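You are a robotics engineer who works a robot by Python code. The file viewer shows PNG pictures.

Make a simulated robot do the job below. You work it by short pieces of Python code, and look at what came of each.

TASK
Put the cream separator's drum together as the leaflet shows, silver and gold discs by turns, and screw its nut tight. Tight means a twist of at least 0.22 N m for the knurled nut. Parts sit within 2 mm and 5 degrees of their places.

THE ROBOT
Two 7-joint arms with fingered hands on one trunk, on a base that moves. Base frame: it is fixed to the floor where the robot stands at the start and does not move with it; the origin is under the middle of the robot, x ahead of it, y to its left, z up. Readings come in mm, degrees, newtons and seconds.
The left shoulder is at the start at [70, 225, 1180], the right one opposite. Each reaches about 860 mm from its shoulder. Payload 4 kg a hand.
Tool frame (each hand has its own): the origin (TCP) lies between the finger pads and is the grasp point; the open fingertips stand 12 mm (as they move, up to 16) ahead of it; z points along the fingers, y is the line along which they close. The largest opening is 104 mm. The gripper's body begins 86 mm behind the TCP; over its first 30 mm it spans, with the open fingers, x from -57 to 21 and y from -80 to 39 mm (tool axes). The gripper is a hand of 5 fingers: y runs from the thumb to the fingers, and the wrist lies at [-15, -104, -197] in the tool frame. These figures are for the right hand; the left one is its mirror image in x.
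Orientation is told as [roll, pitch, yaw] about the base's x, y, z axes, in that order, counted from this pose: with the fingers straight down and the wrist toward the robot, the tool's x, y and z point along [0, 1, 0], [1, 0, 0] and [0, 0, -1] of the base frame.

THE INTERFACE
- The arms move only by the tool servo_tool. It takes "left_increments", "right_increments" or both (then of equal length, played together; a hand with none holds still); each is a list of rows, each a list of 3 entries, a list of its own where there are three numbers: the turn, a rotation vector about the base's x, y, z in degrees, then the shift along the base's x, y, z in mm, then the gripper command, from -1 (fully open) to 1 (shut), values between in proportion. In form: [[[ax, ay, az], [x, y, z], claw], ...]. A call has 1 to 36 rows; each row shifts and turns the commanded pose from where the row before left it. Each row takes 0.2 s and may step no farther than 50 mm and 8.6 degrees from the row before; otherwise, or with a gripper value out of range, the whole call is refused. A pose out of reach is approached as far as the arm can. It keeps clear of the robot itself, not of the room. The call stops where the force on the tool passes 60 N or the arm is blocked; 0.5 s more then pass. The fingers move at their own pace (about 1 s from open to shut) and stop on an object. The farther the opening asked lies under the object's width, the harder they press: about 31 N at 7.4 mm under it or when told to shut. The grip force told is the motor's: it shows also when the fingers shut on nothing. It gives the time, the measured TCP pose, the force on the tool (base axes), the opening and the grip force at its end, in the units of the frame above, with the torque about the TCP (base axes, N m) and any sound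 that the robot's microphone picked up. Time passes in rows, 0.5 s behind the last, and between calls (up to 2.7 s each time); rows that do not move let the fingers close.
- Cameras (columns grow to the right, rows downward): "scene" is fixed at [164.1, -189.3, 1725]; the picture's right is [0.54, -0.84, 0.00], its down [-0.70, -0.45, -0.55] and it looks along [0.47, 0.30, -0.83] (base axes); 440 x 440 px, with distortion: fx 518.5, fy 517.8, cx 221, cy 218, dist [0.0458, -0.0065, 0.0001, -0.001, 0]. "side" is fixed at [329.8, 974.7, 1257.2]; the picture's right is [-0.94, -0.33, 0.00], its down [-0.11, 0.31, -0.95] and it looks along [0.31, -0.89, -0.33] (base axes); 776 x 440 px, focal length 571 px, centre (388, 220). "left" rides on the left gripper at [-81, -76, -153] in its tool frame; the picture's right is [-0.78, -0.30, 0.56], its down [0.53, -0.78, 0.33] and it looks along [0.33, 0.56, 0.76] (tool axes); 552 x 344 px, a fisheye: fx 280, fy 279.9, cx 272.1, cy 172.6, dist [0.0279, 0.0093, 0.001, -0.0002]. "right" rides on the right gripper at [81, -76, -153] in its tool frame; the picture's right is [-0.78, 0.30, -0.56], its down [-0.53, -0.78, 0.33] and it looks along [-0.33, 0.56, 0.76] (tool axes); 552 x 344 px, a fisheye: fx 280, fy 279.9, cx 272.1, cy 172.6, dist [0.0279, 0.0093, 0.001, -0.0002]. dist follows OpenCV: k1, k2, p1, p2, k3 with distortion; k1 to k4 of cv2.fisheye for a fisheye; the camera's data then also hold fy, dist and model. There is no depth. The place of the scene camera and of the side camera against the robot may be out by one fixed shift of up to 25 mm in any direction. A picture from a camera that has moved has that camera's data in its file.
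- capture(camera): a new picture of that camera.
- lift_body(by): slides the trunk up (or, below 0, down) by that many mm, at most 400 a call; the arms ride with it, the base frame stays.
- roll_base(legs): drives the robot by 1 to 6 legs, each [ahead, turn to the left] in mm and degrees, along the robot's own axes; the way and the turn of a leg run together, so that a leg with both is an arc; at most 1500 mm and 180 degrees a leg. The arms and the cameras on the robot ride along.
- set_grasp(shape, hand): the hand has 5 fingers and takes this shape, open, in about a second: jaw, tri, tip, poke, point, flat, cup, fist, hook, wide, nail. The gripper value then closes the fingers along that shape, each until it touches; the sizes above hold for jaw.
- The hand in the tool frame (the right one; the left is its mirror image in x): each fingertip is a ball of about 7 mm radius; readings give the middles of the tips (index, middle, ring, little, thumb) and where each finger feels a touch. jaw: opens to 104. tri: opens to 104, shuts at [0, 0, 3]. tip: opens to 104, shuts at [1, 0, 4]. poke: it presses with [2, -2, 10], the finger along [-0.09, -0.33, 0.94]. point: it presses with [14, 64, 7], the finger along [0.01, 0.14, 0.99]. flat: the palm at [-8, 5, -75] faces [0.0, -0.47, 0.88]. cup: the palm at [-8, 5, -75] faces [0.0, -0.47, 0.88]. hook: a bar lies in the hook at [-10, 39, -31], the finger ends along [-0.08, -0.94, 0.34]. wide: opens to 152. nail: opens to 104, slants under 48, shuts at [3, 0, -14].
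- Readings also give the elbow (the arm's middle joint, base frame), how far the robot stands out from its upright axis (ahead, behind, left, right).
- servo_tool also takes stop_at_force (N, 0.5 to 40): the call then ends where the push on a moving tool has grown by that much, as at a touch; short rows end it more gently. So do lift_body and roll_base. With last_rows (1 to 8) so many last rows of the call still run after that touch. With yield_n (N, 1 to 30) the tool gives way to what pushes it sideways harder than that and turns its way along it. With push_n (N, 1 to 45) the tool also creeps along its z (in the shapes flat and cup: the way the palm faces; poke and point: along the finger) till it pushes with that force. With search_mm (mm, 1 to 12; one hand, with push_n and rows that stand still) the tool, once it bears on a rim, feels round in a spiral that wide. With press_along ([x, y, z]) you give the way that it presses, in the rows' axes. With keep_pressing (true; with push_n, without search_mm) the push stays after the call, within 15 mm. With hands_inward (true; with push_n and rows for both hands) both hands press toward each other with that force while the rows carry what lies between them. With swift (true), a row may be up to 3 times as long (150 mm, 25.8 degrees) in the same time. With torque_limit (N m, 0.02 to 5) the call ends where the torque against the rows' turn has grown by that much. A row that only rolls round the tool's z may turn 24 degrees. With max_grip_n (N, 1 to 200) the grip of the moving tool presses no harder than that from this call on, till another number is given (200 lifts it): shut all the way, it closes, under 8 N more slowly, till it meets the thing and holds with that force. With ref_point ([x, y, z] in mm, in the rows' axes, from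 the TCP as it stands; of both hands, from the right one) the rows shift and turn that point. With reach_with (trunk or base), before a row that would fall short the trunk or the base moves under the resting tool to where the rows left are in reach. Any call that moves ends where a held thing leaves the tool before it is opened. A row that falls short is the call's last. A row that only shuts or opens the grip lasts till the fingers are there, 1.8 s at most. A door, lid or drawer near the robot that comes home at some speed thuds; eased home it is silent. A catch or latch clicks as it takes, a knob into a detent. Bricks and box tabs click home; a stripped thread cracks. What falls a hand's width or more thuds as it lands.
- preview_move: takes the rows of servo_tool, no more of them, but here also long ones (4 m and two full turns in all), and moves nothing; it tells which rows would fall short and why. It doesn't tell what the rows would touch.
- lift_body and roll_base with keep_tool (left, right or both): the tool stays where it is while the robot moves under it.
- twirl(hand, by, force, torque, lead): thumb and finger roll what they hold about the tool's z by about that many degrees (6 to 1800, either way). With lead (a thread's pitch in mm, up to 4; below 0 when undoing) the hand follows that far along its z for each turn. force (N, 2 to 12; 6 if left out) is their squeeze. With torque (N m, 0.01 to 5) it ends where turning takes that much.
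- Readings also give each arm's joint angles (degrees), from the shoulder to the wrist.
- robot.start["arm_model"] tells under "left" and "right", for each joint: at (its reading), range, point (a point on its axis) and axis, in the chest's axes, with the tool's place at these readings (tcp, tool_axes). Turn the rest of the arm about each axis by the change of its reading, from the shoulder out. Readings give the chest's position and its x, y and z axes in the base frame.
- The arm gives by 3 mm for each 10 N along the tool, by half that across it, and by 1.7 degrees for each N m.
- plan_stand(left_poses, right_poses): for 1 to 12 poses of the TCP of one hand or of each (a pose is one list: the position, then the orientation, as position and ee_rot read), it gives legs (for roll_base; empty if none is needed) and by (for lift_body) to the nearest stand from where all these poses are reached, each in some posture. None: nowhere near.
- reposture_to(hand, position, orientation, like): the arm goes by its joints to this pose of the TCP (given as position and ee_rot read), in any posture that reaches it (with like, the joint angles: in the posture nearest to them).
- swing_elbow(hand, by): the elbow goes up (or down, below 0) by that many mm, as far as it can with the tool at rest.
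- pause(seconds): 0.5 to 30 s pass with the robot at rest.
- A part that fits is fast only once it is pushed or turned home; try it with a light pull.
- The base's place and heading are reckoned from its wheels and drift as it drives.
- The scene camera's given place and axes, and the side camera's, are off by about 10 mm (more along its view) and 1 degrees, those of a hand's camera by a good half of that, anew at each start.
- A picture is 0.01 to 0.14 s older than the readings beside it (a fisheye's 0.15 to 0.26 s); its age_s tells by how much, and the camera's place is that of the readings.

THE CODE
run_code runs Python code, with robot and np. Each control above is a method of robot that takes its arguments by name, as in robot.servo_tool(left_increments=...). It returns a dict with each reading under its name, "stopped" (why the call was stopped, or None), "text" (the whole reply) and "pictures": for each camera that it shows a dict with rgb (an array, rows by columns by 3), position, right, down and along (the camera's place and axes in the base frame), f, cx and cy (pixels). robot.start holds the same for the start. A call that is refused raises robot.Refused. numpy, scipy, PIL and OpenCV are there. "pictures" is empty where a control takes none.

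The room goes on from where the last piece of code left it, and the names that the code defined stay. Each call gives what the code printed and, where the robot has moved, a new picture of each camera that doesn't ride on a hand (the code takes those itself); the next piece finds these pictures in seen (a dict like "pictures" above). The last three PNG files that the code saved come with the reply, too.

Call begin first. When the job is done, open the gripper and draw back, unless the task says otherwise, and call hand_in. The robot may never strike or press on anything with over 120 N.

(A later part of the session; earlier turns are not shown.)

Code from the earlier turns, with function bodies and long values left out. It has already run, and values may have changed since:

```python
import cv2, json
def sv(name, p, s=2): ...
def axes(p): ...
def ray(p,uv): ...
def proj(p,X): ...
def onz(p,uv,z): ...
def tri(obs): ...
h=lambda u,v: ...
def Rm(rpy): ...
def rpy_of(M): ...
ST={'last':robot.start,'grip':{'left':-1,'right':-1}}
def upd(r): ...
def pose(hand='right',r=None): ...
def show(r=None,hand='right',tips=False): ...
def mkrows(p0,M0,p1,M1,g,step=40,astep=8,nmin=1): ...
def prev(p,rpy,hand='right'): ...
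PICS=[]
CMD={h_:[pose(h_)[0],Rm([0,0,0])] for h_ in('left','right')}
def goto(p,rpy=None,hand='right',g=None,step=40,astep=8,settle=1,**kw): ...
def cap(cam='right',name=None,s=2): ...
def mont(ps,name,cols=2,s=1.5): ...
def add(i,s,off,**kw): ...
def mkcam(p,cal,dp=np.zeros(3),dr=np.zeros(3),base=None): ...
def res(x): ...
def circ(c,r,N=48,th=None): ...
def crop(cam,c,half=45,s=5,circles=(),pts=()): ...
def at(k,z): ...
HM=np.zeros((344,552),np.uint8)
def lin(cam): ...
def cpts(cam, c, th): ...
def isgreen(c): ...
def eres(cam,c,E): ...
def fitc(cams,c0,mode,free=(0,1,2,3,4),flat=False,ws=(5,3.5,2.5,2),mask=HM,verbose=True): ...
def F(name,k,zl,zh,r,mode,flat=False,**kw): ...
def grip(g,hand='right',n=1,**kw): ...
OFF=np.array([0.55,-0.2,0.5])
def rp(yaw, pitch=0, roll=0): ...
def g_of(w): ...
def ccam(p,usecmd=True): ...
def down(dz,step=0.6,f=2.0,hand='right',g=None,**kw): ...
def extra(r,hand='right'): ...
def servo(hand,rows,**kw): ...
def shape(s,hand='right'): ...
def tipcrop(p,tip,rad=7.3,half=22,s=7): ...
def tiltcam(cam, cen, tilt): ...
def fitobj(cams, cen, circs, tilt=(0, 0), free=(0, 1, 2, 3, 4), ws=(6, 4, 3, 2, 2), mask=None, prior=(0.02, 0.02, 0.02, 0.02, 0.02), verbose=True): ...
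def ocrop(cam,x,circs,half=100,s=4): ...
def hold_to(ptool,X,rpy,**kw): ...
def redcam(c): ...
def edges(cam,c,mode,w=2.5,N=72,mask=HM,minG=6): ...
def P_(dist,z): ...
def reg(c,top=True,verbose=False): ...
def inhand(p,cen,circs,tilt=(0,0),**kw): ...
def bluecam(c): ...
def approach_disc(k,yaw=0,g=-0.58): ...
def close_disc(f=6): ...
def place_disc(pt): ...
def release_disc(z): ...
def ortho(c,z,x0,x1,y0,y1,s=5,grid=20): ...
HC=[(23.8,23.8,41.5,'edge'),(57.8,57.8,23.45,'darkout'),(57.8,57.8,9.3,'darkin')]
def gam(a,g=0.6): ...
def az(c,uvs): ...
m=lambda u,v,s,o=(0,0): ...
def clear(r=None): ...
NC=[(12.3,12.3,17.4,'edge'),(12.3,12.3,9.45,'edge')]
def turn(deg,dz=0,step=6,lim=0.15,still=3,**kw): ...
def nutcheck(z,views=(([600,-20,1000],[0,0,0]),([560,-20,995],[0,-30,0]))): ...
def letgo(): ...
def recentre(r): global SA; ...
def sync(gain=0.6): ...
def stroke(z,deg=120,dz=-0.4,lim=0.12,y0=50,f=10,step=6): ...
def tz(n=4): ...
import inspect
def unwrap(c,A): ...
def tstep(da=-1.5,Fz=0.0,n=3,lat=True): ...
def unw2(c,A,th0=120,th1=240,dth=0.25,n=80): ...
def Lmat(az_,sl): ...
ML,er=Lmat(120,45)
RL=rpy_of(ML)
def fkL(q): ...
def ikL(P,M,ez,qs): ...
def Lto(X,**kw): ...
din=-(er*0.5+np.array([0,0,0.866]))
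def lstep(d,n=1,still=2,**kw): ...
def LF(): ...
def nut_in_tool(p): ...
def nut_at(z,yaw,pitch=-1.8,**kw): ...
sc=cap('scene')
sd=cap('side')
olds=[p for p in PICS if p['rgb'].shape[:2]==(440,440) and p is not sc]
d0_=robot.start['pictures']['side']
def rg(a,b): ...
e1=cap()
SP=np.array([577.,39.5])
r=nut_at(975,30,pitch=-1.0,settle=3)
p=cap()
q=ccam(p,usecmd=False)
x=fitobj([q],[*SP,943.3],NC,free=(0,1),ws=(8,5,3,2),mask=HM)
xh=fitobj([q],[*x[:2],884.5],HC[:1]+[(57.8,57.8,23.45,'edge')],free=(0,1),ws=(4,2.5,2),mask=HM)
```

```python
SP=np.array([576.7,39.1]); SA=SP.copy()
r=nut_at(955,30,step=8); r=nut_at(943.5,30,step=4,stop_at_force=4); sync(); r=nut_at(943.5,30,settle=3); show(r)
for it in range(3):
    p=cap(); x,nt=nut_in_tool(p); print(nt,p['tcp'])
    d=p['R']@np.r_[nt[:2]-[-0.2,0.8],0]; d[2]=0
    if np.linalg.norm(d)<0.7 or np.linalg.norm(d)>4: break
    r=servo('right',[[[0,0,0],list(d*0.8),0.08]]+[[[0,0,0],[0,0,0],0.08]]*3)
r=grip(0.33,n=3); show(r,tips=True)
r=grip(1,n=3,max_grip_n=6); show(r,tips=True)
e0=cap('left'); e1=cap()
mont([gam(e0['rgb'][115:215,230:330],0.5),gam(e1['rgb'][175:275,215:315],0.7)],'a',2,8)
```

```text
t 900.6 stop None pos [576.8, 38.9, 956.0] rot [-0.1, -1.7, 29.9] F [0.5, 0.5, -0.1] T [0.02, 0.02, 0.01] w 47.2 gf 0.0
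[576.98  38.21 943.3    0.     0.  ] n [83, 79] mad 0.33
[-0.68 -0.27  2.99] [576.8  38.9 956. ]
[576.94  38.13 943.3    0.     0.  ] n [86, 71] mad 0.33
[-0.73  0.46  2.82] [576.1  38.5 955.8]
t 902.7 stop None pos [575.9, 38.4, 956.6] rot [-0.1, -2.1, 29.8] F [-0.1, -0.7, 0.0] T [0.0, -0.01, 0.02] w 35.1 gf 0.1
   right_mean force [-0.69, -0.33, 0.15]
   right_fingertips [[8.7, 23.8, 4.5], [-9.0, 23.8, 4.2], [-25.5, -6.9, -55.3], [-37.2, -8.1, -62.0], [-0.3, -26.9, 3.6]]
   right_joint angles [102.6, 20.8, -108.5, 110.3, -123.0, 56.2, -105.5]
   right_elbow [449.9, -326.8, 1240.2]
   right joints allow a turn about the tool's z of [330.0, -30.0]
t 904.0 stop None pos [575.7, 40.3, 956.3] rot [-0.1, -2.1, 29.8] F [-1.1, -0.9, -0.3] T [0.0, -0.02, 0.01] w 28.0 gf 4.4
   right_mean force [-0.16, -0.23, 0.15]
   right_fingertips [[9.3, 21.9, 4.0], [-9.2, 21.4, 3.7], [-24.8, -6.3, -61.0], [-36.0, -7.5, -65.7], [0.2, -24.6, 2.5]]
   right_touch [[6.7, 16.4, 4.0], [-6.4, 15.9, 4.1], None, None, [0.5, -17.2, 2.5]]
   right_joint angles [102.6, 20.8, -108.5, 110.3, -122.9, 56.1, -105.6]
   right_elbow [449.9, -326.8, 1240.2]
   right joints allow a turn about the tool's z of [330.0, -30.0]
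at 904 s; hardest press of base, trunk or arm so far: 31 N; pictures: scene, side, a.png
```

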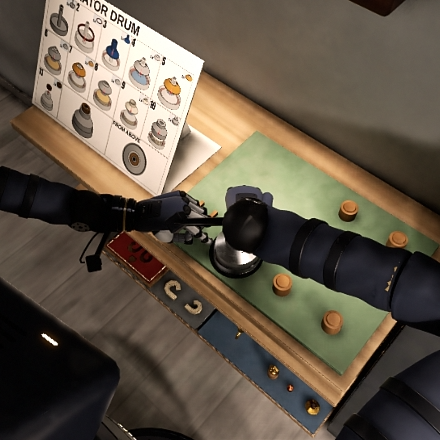

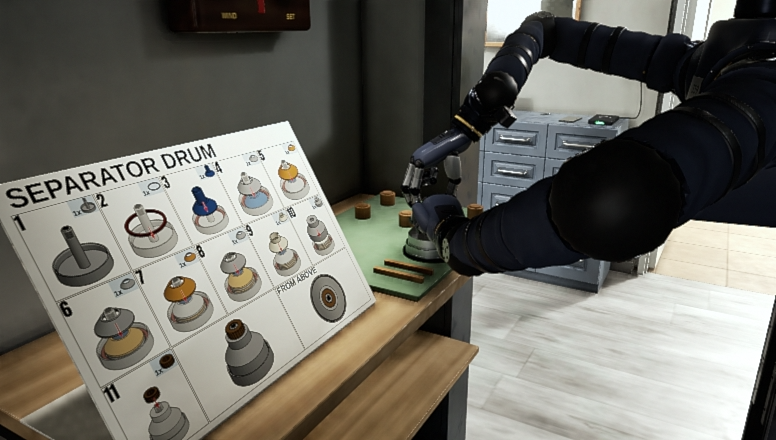

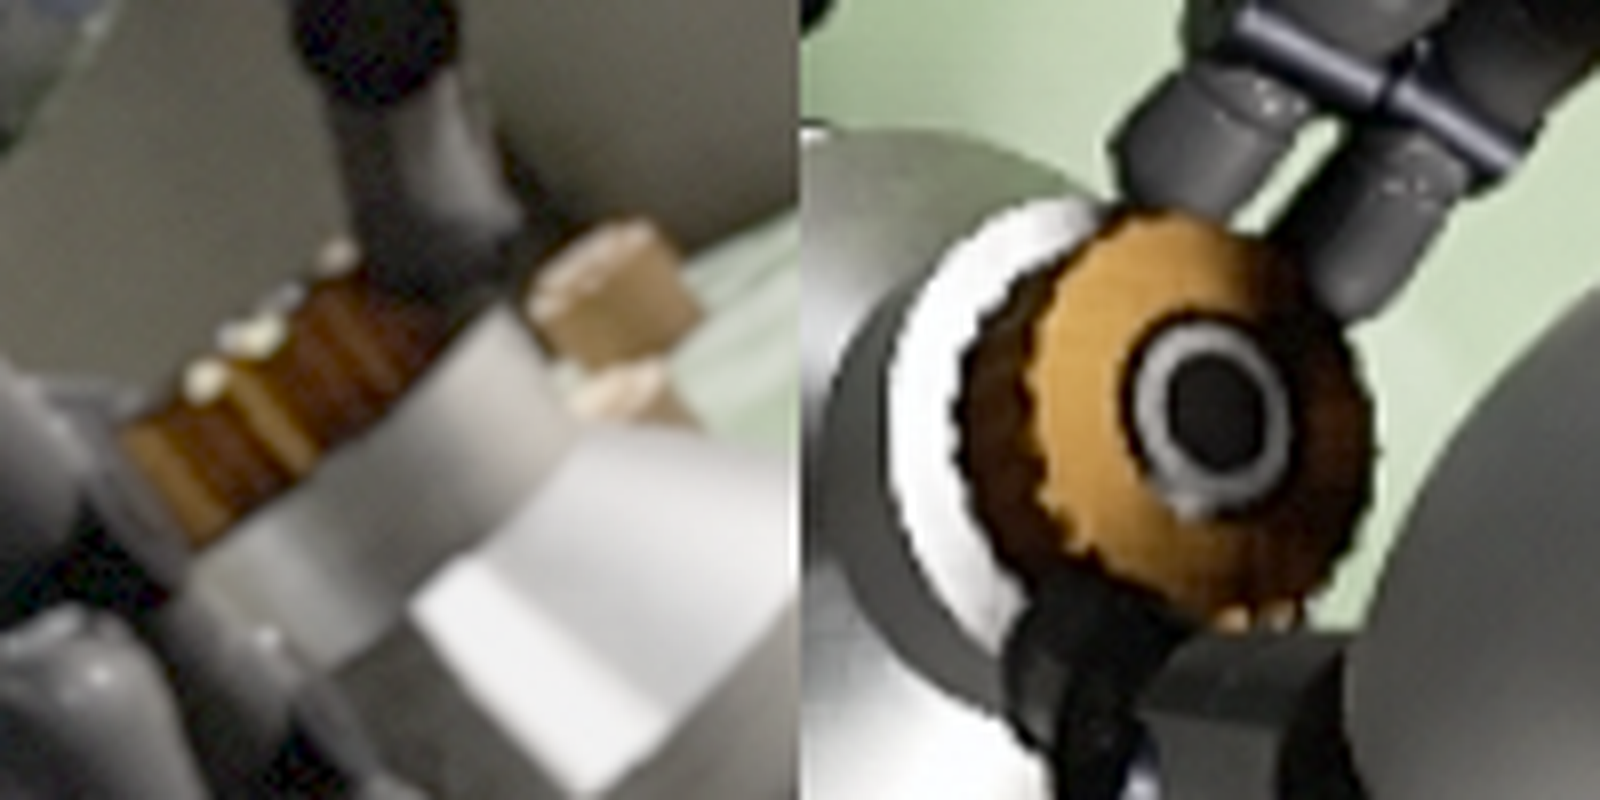

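```python
r=grip(1,n=3,max_grip_n=12); show(r)
r=grip(1,n=3,max_grip_n=20); show(r,tips=True)
if r['right_position'][2]<958.5:
    Cb=np.r_[SP,920.5]+er*40.6
    CMD['left']=[np.array(pose('left')[0]),ML.copy()]
    r=Lto(Cb-din*8,step=4,stop_at_force=3); show(r,hand='left')
    r=lstep(din*14,n=20,still=0,stop_at_force=1.5)
    for k in range(8):
        r=lstep(np.array([0,0,-0.7])-er*0.1,n=2,still=3)
        F_=np.array(r['left_mean force']); print('   right',r['right_mean force'],r['right_position'])
        if F_[2]>7.5 or np.linalg.norm(F_)>10: break
print(tz(3),LF())
e0=cap('left'); e1=cap()
mont([gam(e0['rgb'][115:315,210:410],0.6),gam(e1['rgb'][140:340,130:330],0.7)],'a',2,4)
```

```text
t 904.9 stop None pos [575.5, 40.5, 956.1] rot [-0.1, -2.1, 29.8] F [-0.9, -1.3, -0.1] T [-0.01, 0.04, 0.04] w 27.6 gf 9.7
t 905.6 stop None pos [575.8, 40.2, 956.2] rot [-0.1, -2.1, 29.8] F [-0.3, -1.4, 0.4] T [0.0, 0.03, 0.0] w 25.4 gf 17.4
   right_mean force [-0.88, -0.23, 0.27]
   right_fingertips [[9.1, 19.0, 4.6], [-9.2, 20.8, 3.8], [-25.0, -4.5, -65.6], [-36.7, -5.9, -69.6], [-0.3, -22.5, 2.8]]
   right_touch [[7.1, 15.2, 3.9], [-7.1, 16.4, 4.3], None, None, [0.1, -17.9, 2.4]]
   right_joint angles [102.6, 20.8, -108.6, 110.2, -123.0, 56.2, -105.6]
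   right_elbow [444.8, -325.1, 1238.9]
   right joints allow a turn about the tool's z of [330.0, -30.0]
t 906.6 stop None pos [555.5, 80.0, 928.1] rot [0.1, -45.4, -60.2] F [-0.1, -0.5, 0.5] T [-0.01, 0.0, 0.01] w 0.2 gf 0.0
L [557.2, 76.3, 923.0] F [-1.1, 0.8, 3.0] tip [-3.2, -0.4, 2.9] None stopped in row 15 (left hand): the force on the tool changed by as much as was asked; the commanded pose now lies on the row's line, as far along as the tool got
L [556.7, 76.5, 923.3] F [-1.84, 1.54, 2.98] tip [-3.2, -0.4, 2.9] None None
   right [-0.31, -2.52, 10.08] [575.7, 38.6, 967.8]
L [557.3, 77.4, 921.7] F [-2.05, 2.59, 4.61] tip [-3.2, -0.4, 2.9] None None
   right [-0.96, -2.65, 9.57] [575.7, 38.7, 967.8]
L [557.2, 77.4, 921.6] F [-1.55, 2.66, 5.01] tip [-3.2, -0.4, 2.9] None None
   right [-0.74, -1.87, 9.55] [575.6, 38.8, 967.8]
L [557.6, 77.3, 920.8] F [-2.69, 3.15, 5.38] tip [-3.2, -0.4, 2.9] [[-3.5, 3.1, 9.8], None, None, None, None] None
   right [1.46, -4.1, 7.52] [578.4, 38.0, 967.1]
L [557.5, 77.4, 920.5] F [-3.46, 3.99, 6.11] tip [-3.2, -0.4, 2.9] [[-2.2, 2.0, 10.2], None, None, None, None] None
   right [3.71, -3.73, 7.96] [579.0, 39.8, 966.8]
L [555.9, 77.9, 921.9] F [-3.91, 7.12, 9.59] tip [-3.3, -0.4, 2.6] None None
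   right [2.51, -10.62, 9.48] [577.7, 34.9, 967.1]
(-0.017, array([  0.57, -13.12,  11.04])) [-3.31, 7.89, 9.31]
at 921 s; hardest press of base, trunk or arm so far: 31 N; pictures: scene, side, a.png
```

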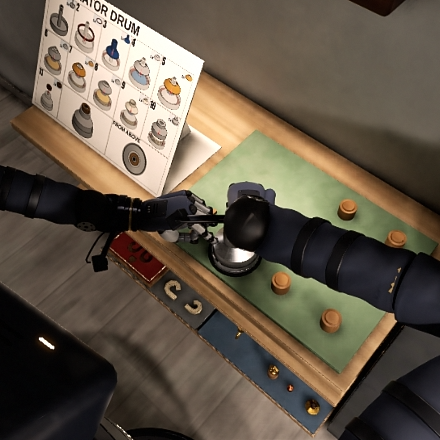

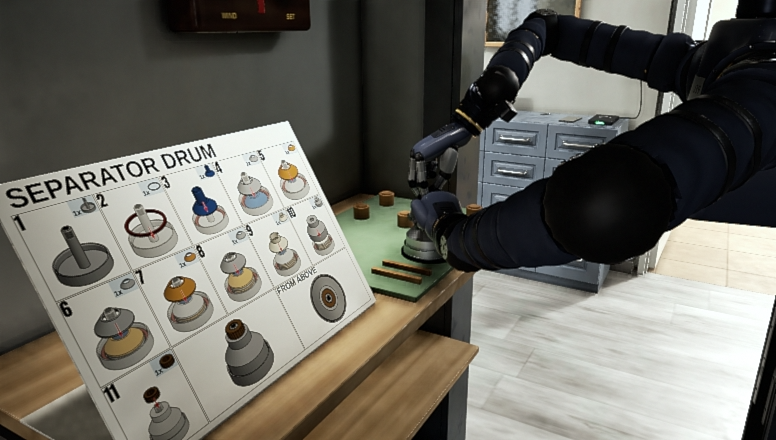

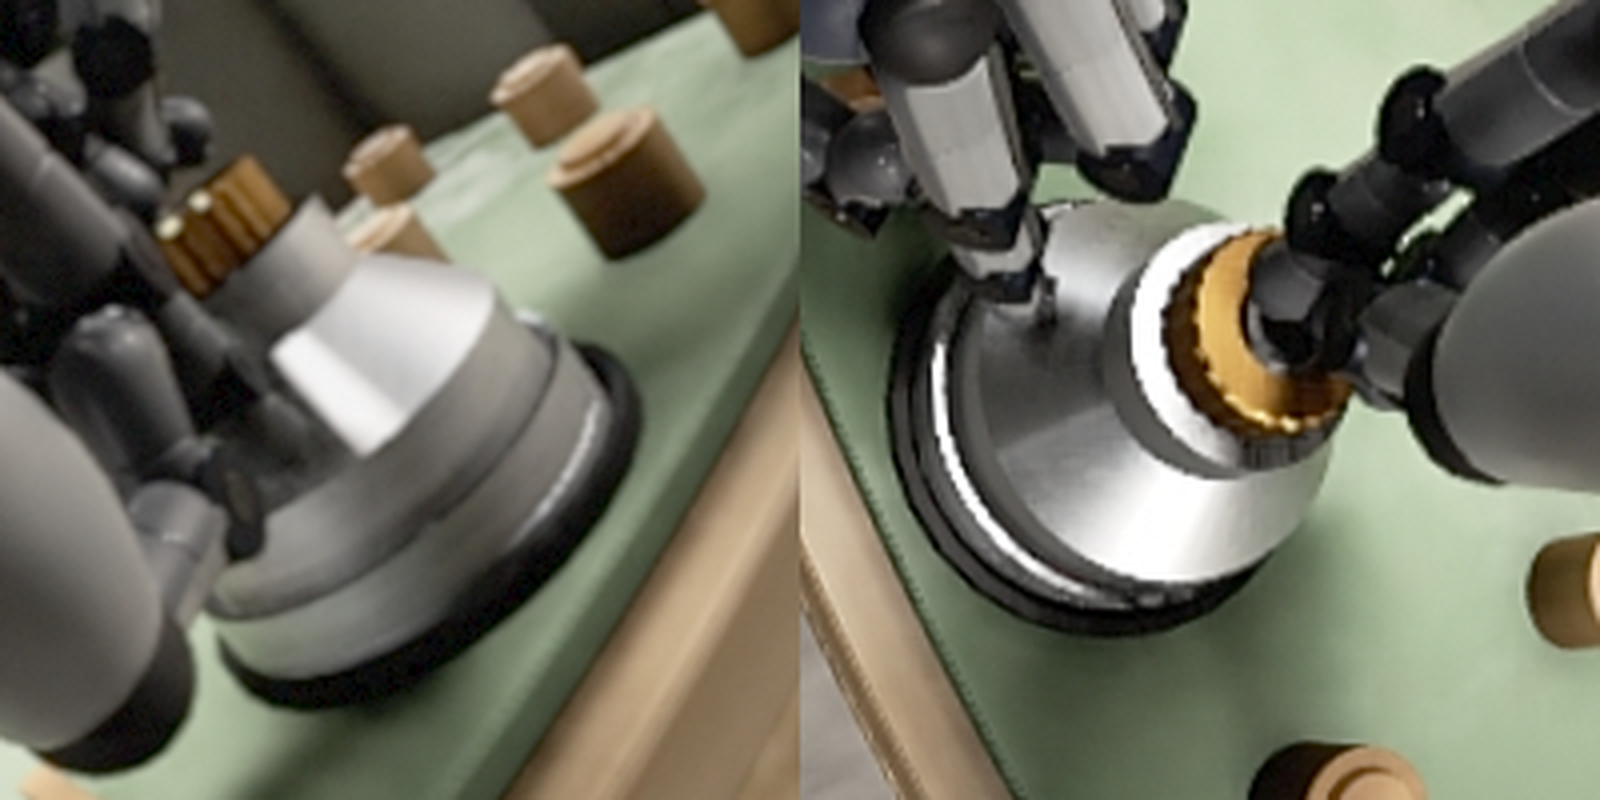

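```python
n=8
dl=(-din*16/n).tolist(); dr=[0,-0.4,22/n]
r=upd(robot.servo_tool(left_increments=[[[0,0,0],dl,-1.0]]*n+[[[0,0,0],[0,0,0],-1.0]]*2, right_increments=[[[0,0,0],dr,1.0]]*n+[[[0,0,0],[0,0,0],1.0]]*2))
show(r); show(r,hand='left')
CMD['left']=[np.array(pose('left')[0]),ML.copy()]; CMD['right']=[pose()[0]-OFF,pose()[1]]
if r['right_position'][2]<975:
    r=servo('right',[[[0,0,0],[0,0,4],1.0]]*4+[[[0,0,0],[0,0,0],1.0]]); show(r)
r=lstep(-din*20,n=4)
r=goto([SP[0],SP[1],990],[0,-0.6,30],g=ST['grip']['right']); r=grip(0.08,n=3); show(r)
p=cap(); q=ccam(p,usecmd=False)
x=fitobj([q],[*SP,943.3],NC,free=(0,1),ws=(8,5,3,2),mask=HM)
xh=fitobj([q],[*x[:2],884.5],HC[:1]+[(57.8,57.8,23.45,'edge')],free=(0,1),ws=(4,2.5,2),mask=HM)
sv('a',gam(crop(q,[*x[:2],935],60,7,[(x[:3]+[0,0,12.3],17.4),(x[:3]+[0,0,12.3],9.45),(xh[:3]+[0,0,57.8],23.45),(xh[:3]+[0,0,23.8],41.5),((*xh[:2],877.3),52.1)]),0.7),1)
sv('b',gam(cap('left')['rgb'],0.7),2)
```

```text
t 923.5 stop None pos [578.7, 36.3, 984.4] rot [0.0, -2.8, 29.7] F [-0.6, 0.5, -0.7] T [0.01, 0.02, 0.02] w 0.0 gf 19.6
t 923.5 stop None pos [555.0, 83.7, 931.0] rot [0.2, -45.3, -60.3] F [0.1, -0.4, 0.1] T [0.0, -0.01, 0.02] w 0.2 gf 0.0
L [551.5, 93.6, 947.4] F [-0.23, -0.17, -0.03] tip [-2.9, 0.6, 3.2] None None
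t 928.4 stop None pos [576.4, 38.9, 990.5] rot [-0.1, -0.6, 29.9] F [-0.3, 0.1, 0.2] T [-0.03, -0.05, 0.04] w 46.4 gf 0.1
[578.87  43.1  943.3    0.     0.  ] n [102, 99] mad 0.52
[579.06  43.26 884.5    0.     0.  ] n [82, 96] mad 0.19
at 928 s; hardest press of base, trunk or arm so far: 31 N; pictures: scene, side, a.png, b.png
```

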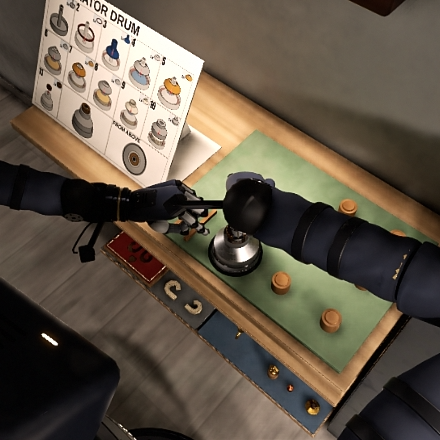

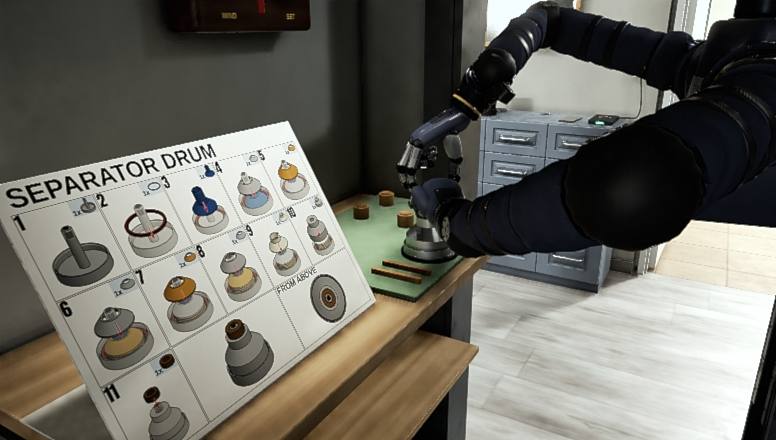

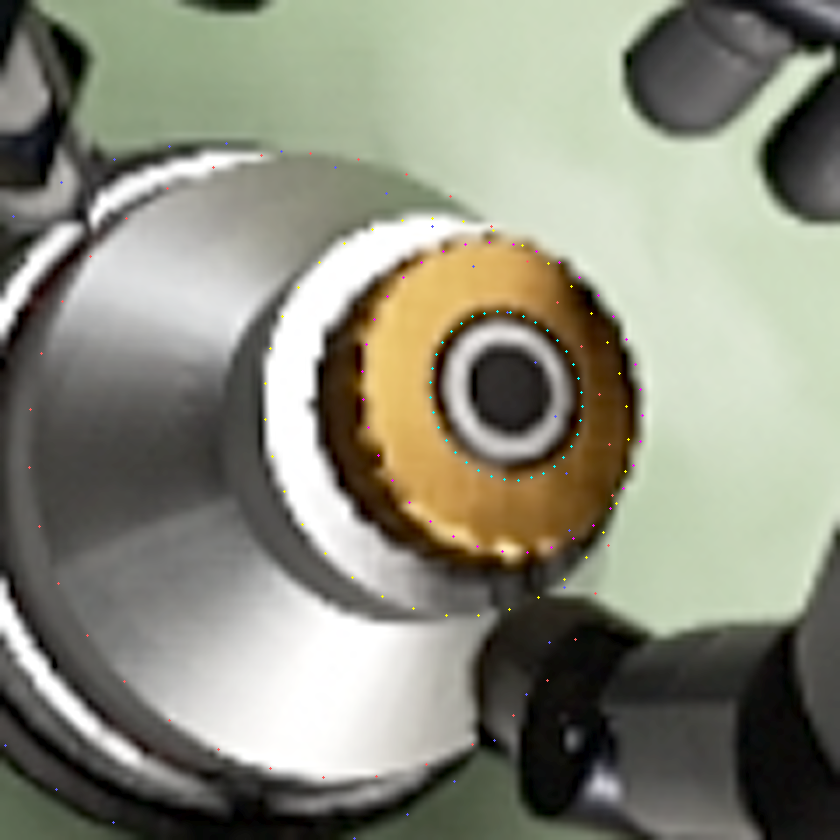

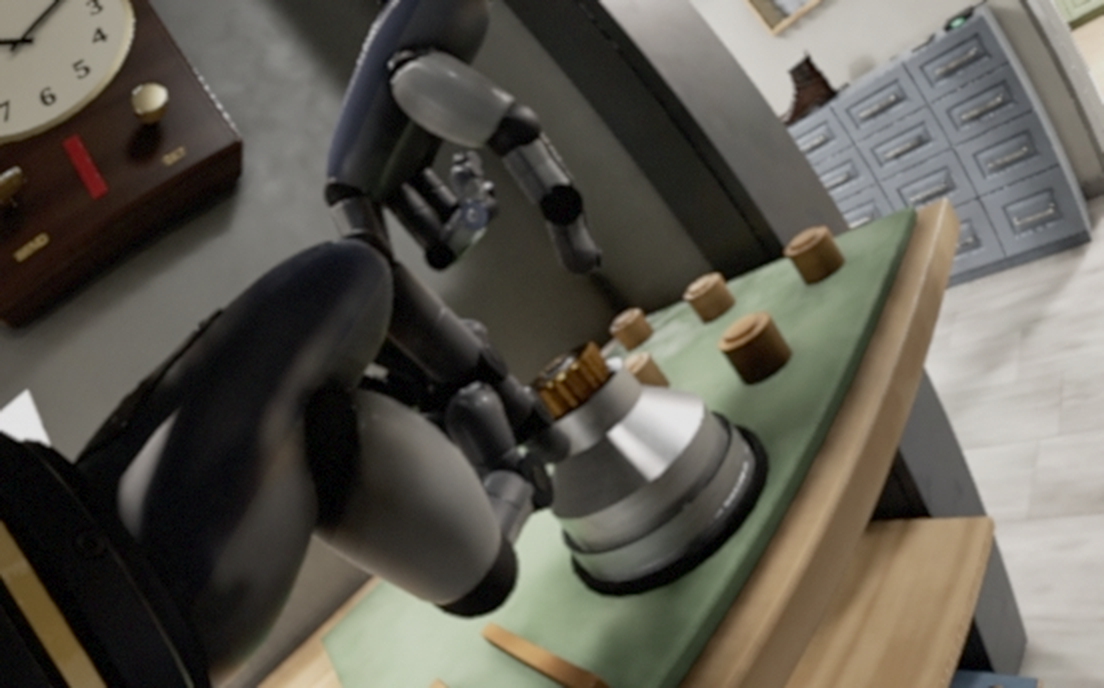

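```python
SP=np.array([579.0,43.2]); SA=SP.copy()
r=goto([560,125,950],RL,hand='left',step=8,stop_at_force=3)
r=goto([562,125,918],RL,hand='left',step=8,stop_at_force=3); show(r,hand='left')
r=nut_at(960,30,pitch=-1.8,step=8); r=nut_at(945.2,30,step=4,stop_at_force=4); sync(); r=nut_at(945.2,30,settle=3); show(r)
for it in range(3):
    p=cap(); x,nt=nut_in_tool(p); print(nt,p['tcp'])
    d=p['R']@np.r_[nt[:2]-[-0.2,0.8],0]; d[2]=0
    if np.linalg.norm(d)<0.7 or np.linalg.norm(d)>4: break
    r=servo('right',[[[0,0,0],list(d*0.8),0.08]]+[[[0,0,0],[0,0,0],0.08]]*3)
r=grip(0.33,n=3); show(r)
def obs(n=4):
    ps=[cap('left') for i in range(n)]; p=dict(ps[0]); p['rgb']=np.mean([q['rgb'] for q in ps],0).astype(np.uint8); return p
o0=obs(); uv=proj(o0,np.r_[SP,948]); print(uv,o0['position'])
sv('b',gam(o0['rgb'],0.7),2)
sv('a',gam(crop(o0,[*SP,948],45,12),0.55),1)
```

```text
t 931.9 stop None pos [562.4, 124.8, 917.5] rot [0.1, -45.3, -60.3] F [0.7, 0.4, -0.2] T [0.01, 0.01, 0.0] w 0.2 gf 0.1
t 935.0 stop None pos [579.8, 44.1, 958.4] rot [-0.1, -1.4, 29.9] F [0.5, 0.2, -0.2] T [-0.02, -0.01, 0.0] w 46.4 gf 0.0
[580.53  43.54 943.3    0.     0.  ] n [83, 75] mad 0.26
[-0.84  0.22  5.41] [579.8  44.1 958.4]
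[580.06  43.75 943.3    0.     0.  ] n [89, 58] mad 0.28
[ 0.26 -0.26  3.89] [580.3  43.6 956.9]
[579.45  43.24 943.3    0.     0.  ] n [85, 68] mad 0.34
[-0.82  1.19  3.94] [577.9  43.3 956.9]
t 938.7 stop None pos [579.0, 42.5, 957.2] rot [-0.1, -1.8, 29.9] F [0.2, -0.3, -0.5] T [-0.01, 0.0, -0.04] w 33.3 gf 0.0
[291.4  142.83] [410.6 225.6 972.1]
at 939 s; hardest press of base, trunk or arm so far: 31 N; pictures: scene, side, b.png, a.png
```

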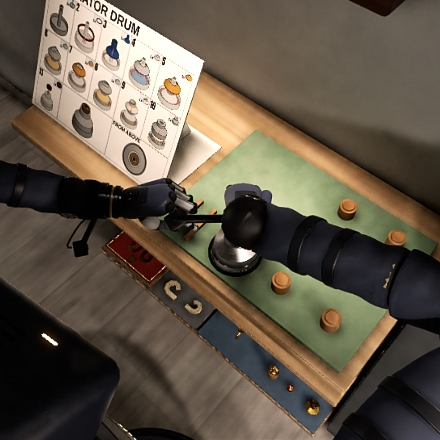

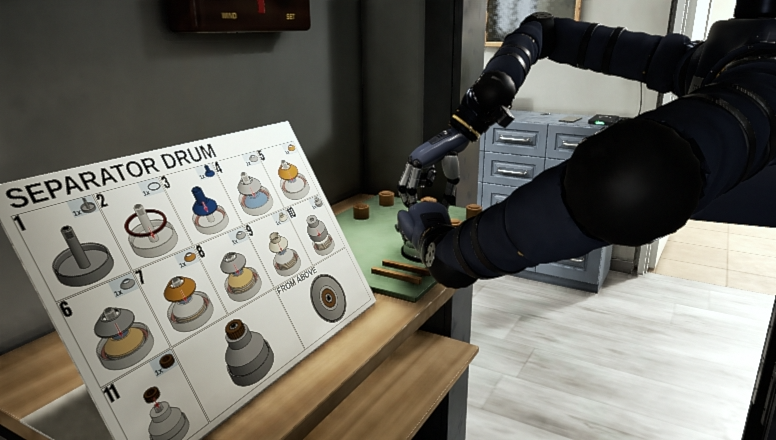

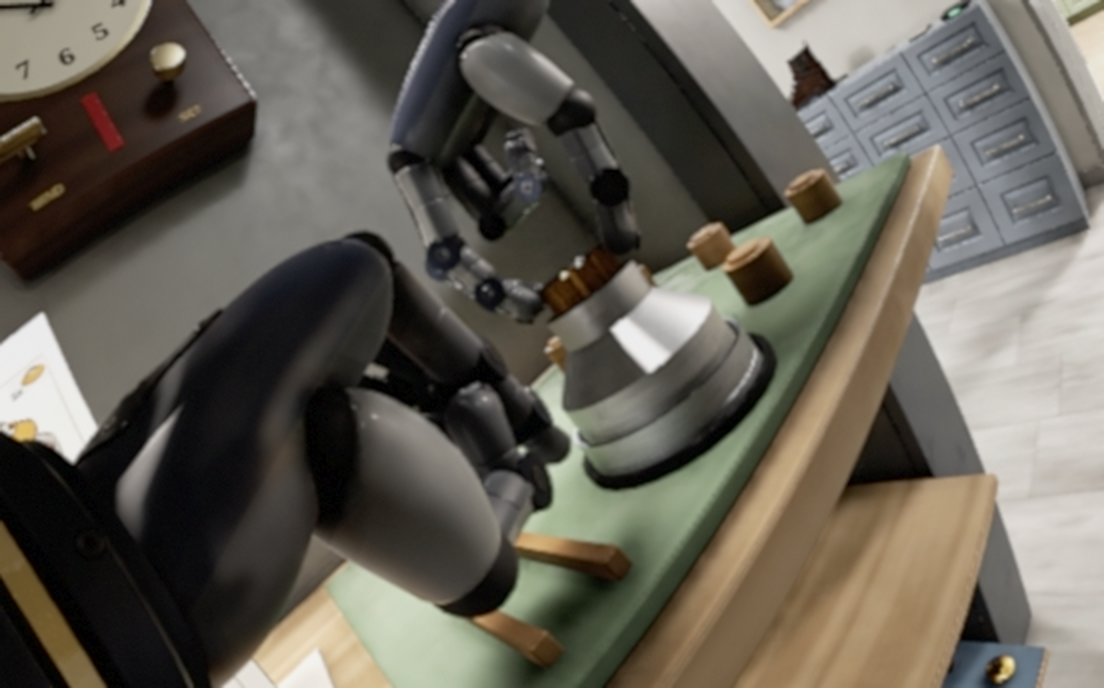

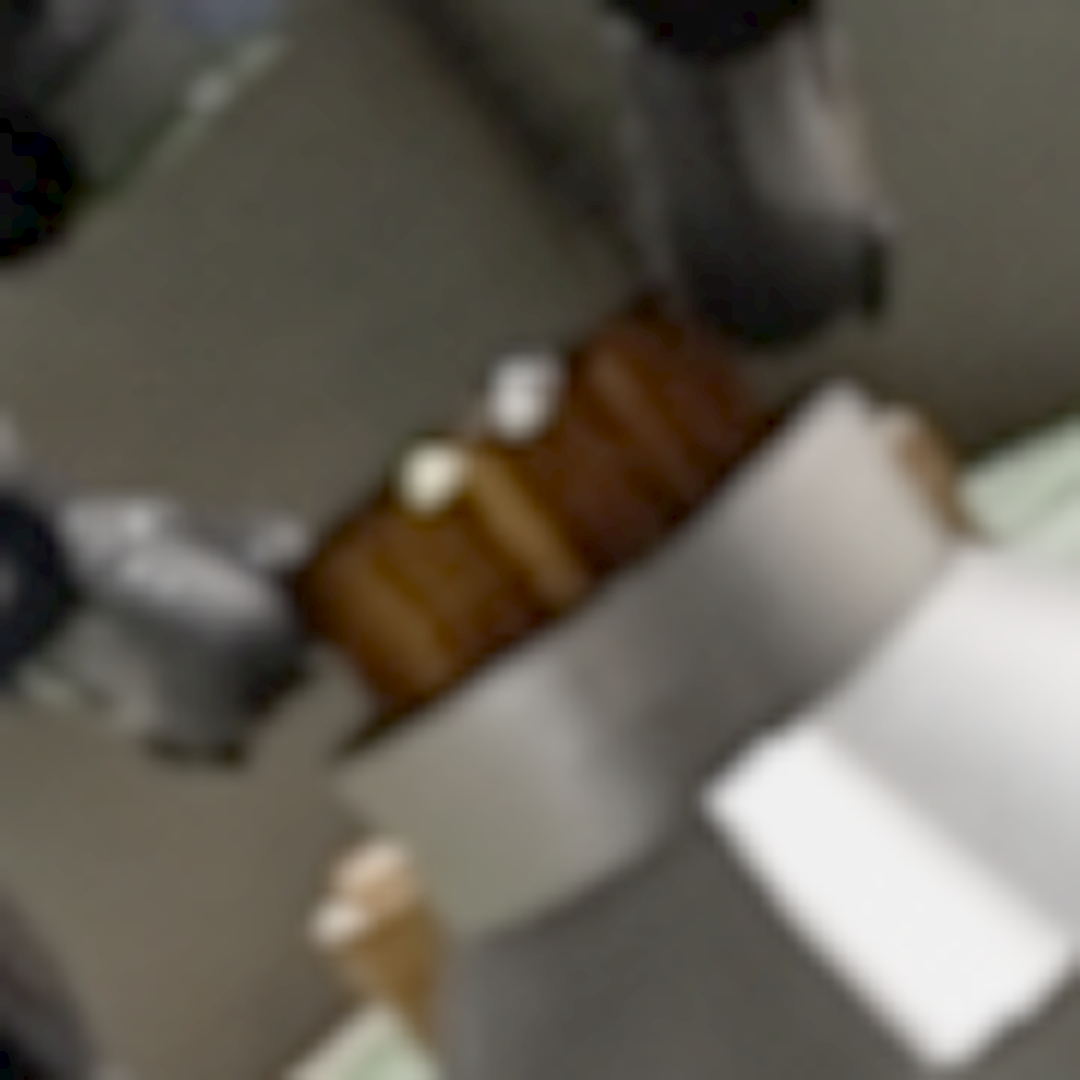

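```python
def level(p,c=None,half=(34,15),s=16):
    c=np.r_[SP,947] if c is None else c
    d=c-p['position']; hx=np.cross([d[0],d[1],0],[0,0,1]); hx/=np.linalg.norm(hx)
    X,Z=np.meshgrid(np.arange(-half[0],half[0],1/s),np.arange(half[1],-half[1],-1/s))
    P=c+X[...,None]*hx+Z[...,None]*np.array([0,0,1.])
    uv=proj(p,P.reshape(-1,3)).reshape(*X.shape,2).astype(np.float32)
    return gam(cv2.remap(p['rgb'],uv[...,0],uv[...,1],cv2.INTER_CUBIC),0.5)
CL=np.r_[SP,947.]+np.array([0,0,0])
L0=level(o0,CL,half=(38,16),s=14)
r=servo('right',[[[0,0.3,0],[0,0,-1.15],0.33]]*2+[[[0,0,0],[0,0,0],0.33]]*2); show(r)
r=grip(1,n=3,max_grip_n=6); show(r,tips=True)
L1=level(obs(),CL,half=(38,16),s=14)
r=grip(1,n=3,max_grip_n=22); show(r,tips=True)
L2=level(obs(),CL,half=(38,16),s=14)
mont([L0,L1,L2],'a',1,1)
```

```text
t 939.6 stop None pos [578.6, 43.1, 955.7] rot [0.4, -1.0, 29.9] F [-1.1, 0.0, -0.4] T [0.03, 0.0, -0.01] w 33.0 gf 0.1
t 941.1 stop None pos [578.5, 43.1, 955.3] rot [0.4, -1.0, 29.9] F [-0.4, 0.6, -0.4] T [-0.03, -0.02, 0.02] w 27.4 gf 5.7
   right_mean force [0.08, -0.09, -0.09]
   right_fingertips [[8.7, 21.1, 5.4], [-9.2, 20.9, 4.0], [-25.1, -6.9, -63.2], [-36.2, -8.5, -68.0], [-1.2, -23.7, 3.0]]
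   right_touch [[7.7, 16.1, 4.6], [-6.8, 15.9, 2.7], None, None, [0.9, -17.8, 3.6]]
   right_joint angles [102.1, 20.2, -108.1, 108.5, -121.0, 55.8, -107.4]
   right_elbow [451.0, -320.5, 1240.6]
   right joints allow a turn about the tool's z of [330.0, -30.0]
t 941.9 stop None pos [577.8, 41.7, 954.1] rot [0.4, -1.0, 29.9] F [-1.0, -0.1, 0.1] T [0.0, 0.01, 0.03] w 24.9 gf 22.2
   right_mean force [-0.36, -0.62, 0.13]
   right_fingertips [[10.5, 20.1, 4.3], [-8.8, 19.9, 2.6], [-25.5, -4.0, -65.7], [-36.9, -5.7, -69.3], [0.1, -22.1, 2.4]]
   right_touch [[7.8, 16.0, 4.1], [-8.5, 16.4, 3.5], None, None, [1.5, -17.5, 3.1]]
   right_joint angles [102.1, 20.2, -108.1, 108.5, -121.0, 55.7, -107.4]
   right_elbow [451.0, -320.5, 1240.6]
   right joints allow a turn about the tool's z of [330.0, -30.0]
at 942 s; hardest press of base, trunk or arm so far: 31 N; pictures: scene, side, a.png
```

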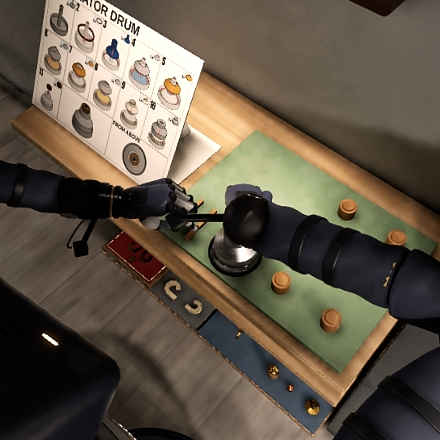

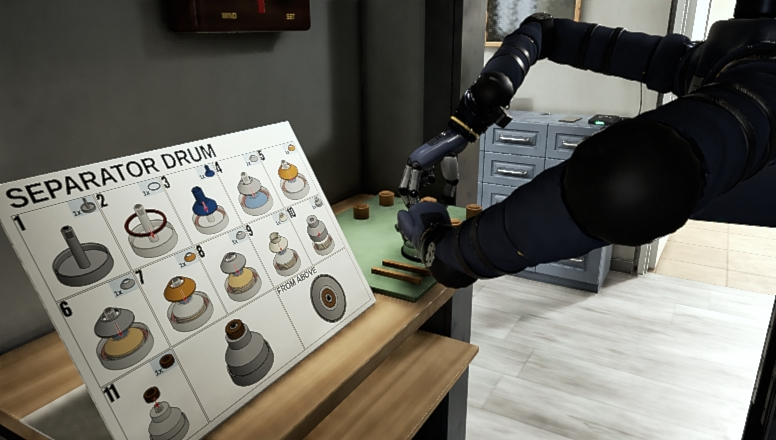

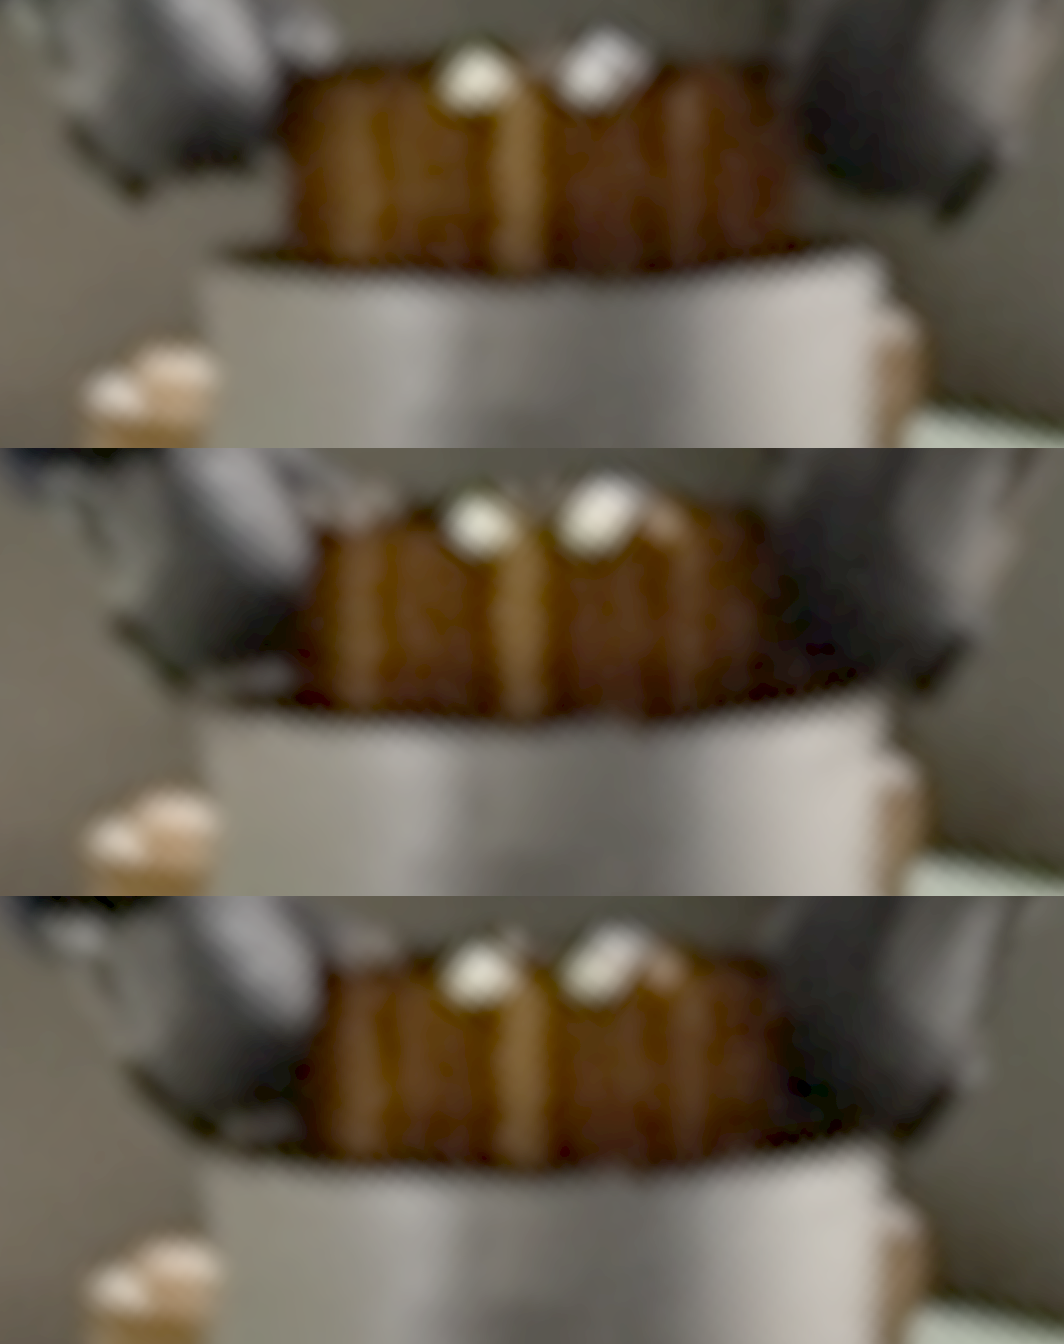

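```python
r=grip(0.33,n=3)
r=servo('right',[[[0,-0.3,0],[0,0,0.9],0.33]]*2+[[[0,0,0],[0,0,0],0.33]]*2); show(r)
r=grip(1,n=3,max_grip_n=6); show(r,tips=True)
L0=level(obs(),CL,half=(38,16),s=14)
r=servo('right',[[[0,0,0],[0,0,-0.5],1.0]]*3+[[[0,0,0],[0,0,0],1.0]]*2,max_grip_n=12); show(r)
r=grip(1,n=3,max_grip_n=24); show(r,tips=True)
L1=level(obs(),CL,half=(38,16),s=14)
for k in range(5):
    if r['right_position'][2]>960: break
    r=servo('right',[[[0,0,0],[0,0,-0.5],1.0]]*3+[[[0,0,0],[0,0,0],1.0]]*3)
    print(r['right_position'],r['right_mean force'],r['right_torque'],r.get('right_touch'))
    if r['right_mean force'][2]>8.3: break
L2=level(obs(),CL,half=(38,16),s=14)
mont([L0,L1,L2],'a',1,1)
```

```text
t 944.5 stop None pos [578.1, 41.7, 956.6] rot [-0.2, -1.5, 29.8] F [-1.0, -0.1, -0.1] T [-0.03, -0.02, -0.04] w 33.2 gf 0.0
t 945.8 stop None pos [578.0, 41.7, 956.4] rot [-0.1, -1.4, 30.0] F [-0.1, -1.1, -0.2] T [0.0, 0.03, 0.04] w 27.6 gf 5.8
   right_mean force [-0.24, -0.06, 0.1]
   right_fingertips [[8.4, 20.5, 3.6], [-9.0, 20.9, 4.6], [-25.1, -6.8, -61.2], [-35.6, -6.4, -67.3], [-0.3, -23.8, 2.5]]
   right_touch [[8.0, 16.1, 4.6], [-7.1, 16.1, 4.3], None, None, [0.6, -18.0, 2.8]]
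   right_joint angles [102.3, 20.1, -108.1, 108.9, -121.7, 56.1, -106.9]
   right_elbow [450.7, -321.6, 1239.0]
   right joints allow a turn about the tool's z of [330.0, -30.0]
t 946.9 stop None pos [580.5, 42.0, 956.5] rot [-0.1, -1.4, 30.0] F [0.4, -0.1, -0.2] T [-0.01, 0.0, -0.01] w 27.4 gf 12.1
t 947.6 stop None pos [580.3, 42.0, 956.5] rot [-0.1, -1.6, 30.0] F [0.4, -0.2, 0.5] T [-0.01, -0.01, 0.01] w 23.6 gf 23.9
   right_mean force [-0.37, -0.82, 0.38]
   right_fingertips [[9.9, 19.1, 3.8], [-9.9, 20.2, 4.4], [-24.6, -4.4, -64.9], [-37.1, -4.9, -71.0], [-0.3, -23.4, 3.1]]
   right_touch [[7.7, 15.9, 4.4], [-7.5, 14.9, 3.9], None, None, [1.1, -17.6, 3.2]]
   right_joint angles [102.2, 20.1, -108.1, 108.9, -121.8, 56.1, -106.9]
   right_elbow [450.7, -321.6, 1239.0]
   right joints allow a turn about the tool's z of [330.0, -30.0]
[580.2, 41.8, 956.1] [-0.41, -1.36, 4.22] [-0.01, -0.04, 0.07] [[8.3, 15.9, 3.7], [-8.1, 15.9, 4.2], None, None, [0.8, -17.6, 3.2]]
[580.2, 41.8, 956.0] [-0.33, -1.39, 5.93] [-0.01, 0.04, 0.04] [[8.7, 14.5, 4.0], [-7.7, 16.3, 4.7], None, None, [0.8, -18.2, 3.2]]
[578.7, 41.3, 955.0] [-0.26, -1.84, 7.8] [0.01, 0.0, 0.12] [[7.5, 16.3, 4.9], [-7.9, 15.7, 5.0], None, None, [1.1, -18.4, 2.5]]
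[578.7, 41.3, 954.8] [-0.6, -1.56, 9.46] [0.02, 0.04, 0.1] [[8.9, 15.6, 4.2], [-7.6, 16.2, 3.8], None, None, [0.9, -18.1, 3.3]]
at 953 s; hardest press of base, trunk or arm so far: 31 N; pictures: scene, side, a.png
```

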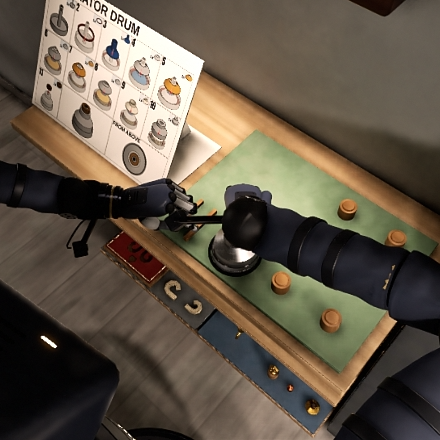

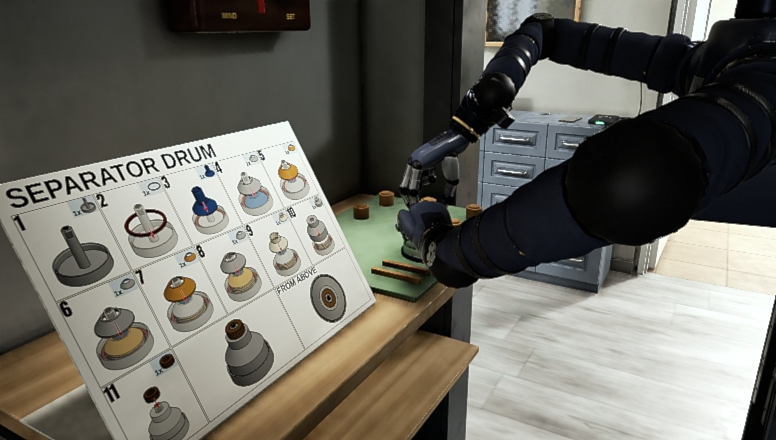

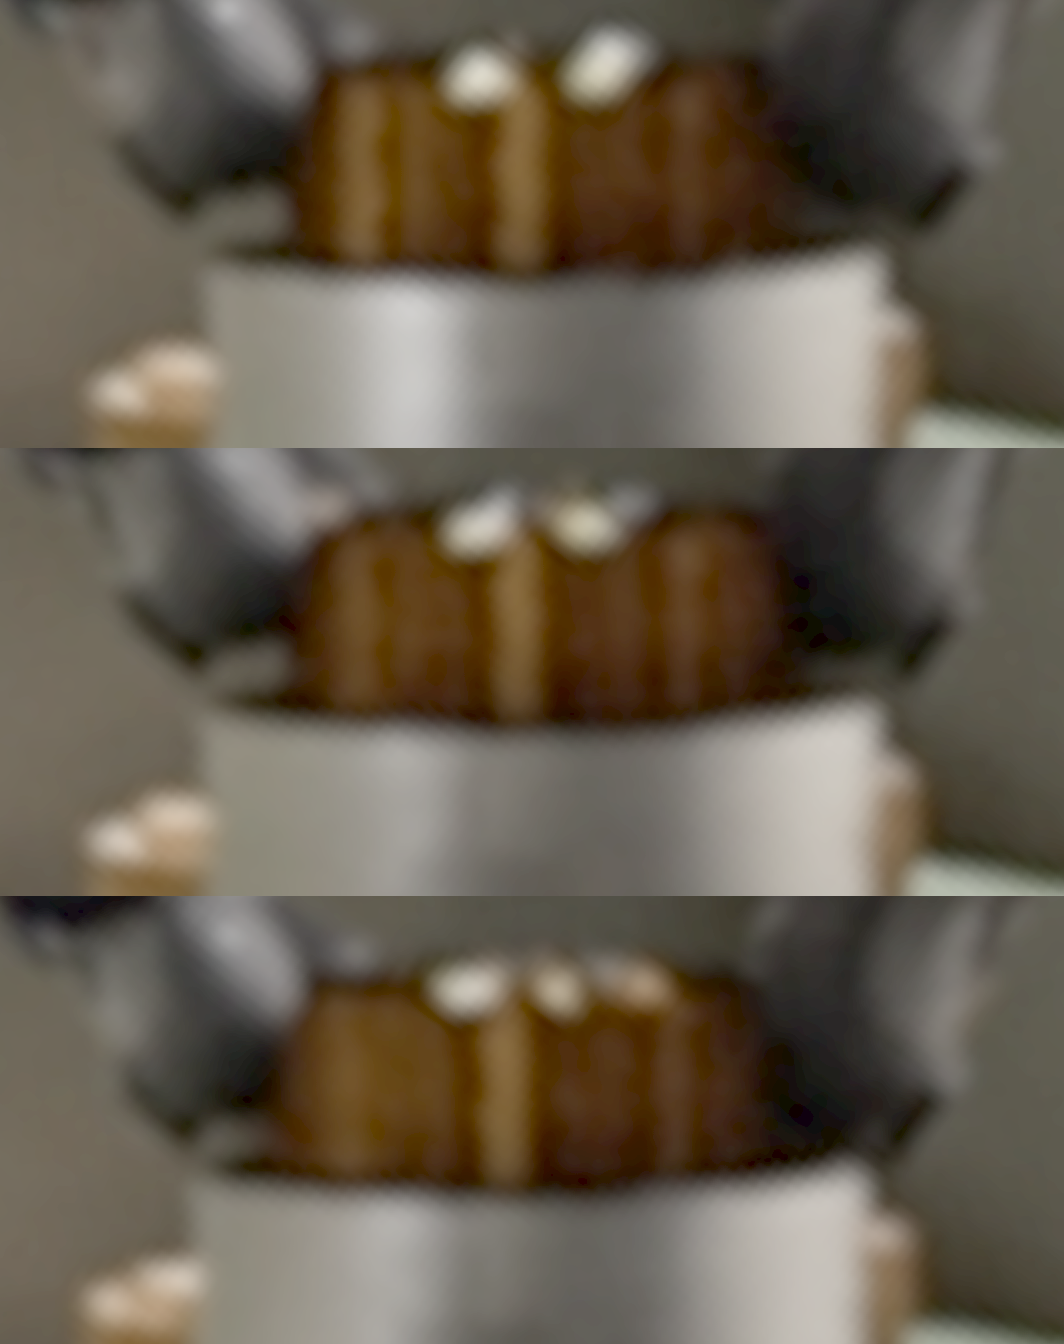

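```python
LS=[]
for k in range(8):
    t_,snd=tstep(-1.5,Fz=9.5,n=3)
    if k in (2,4): LS.append(level(obs(),CL,half=(38,16),s=14))
    if t_>0.36 or snd: break
LS.append(level(obs(),CL,half=(38,16),s=14))
mont(LS,'a',1,1)
```

```text
[-0.1, -2.0, 28.8] [578.5, 41.5, 954.7] T 0.127 F [-0.27 -1.53  9.48] w 23.7 [3.8, 4.0, None, None, 2.5] [] None
[0.1, -2.2, 27.4] [578.6, 41.6, 954.6] T 0.2 F [-0.66 -0.5  10.99] w 23.5 [3.1, 3.8, None, None, 3.3] [] None
[0.0, -2.0, 26.1] [578.6, 41.6, 954.8] T 0.163 F [-0.97  0.41  8.73] w 23.5 [3.6, 3.9, None, None, 3.9] [] None
[0.1, -2.1, 24.4] [578.1, 43.6, 954.9] T 0.017 F [0.59 1.09 8.69] w 23.4 [3.5, 3.4, None, None, 3.3] [] None
[0.0, -2.0, 22.5] [577.4, 43.5, 954.6] T 0.02 F [0.2  1.73 9.06] w 23.3 [4.1, 3.7, None, None, 3.1] [] None
[0.0, -1.9, 21.4] [577.3, 43.7, 954.6] T 0.037 F [0.1  1.84 9.05] w 23.3 [4.1, 4.0, None, None, 3.0] [] None
[0.0, -2.2, 19.8] [577.4, 43.9, 954.4] T 0.117 F [-1.27  0.64  9.21] w 23.3 [3.8, 3.6, None, None, 3.0] [] None
[-0.2, -2.1, 18.7] [577.2, 43.7, 954.4] T 0.197 F [0.82 0.99 9.21] w 23.4 [3.7, 4.5, None, None, 2.6] [] None
at 972 s; hardest press of base, trunk or arm so far: 31 N; pictures: scene, side, a.png
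```

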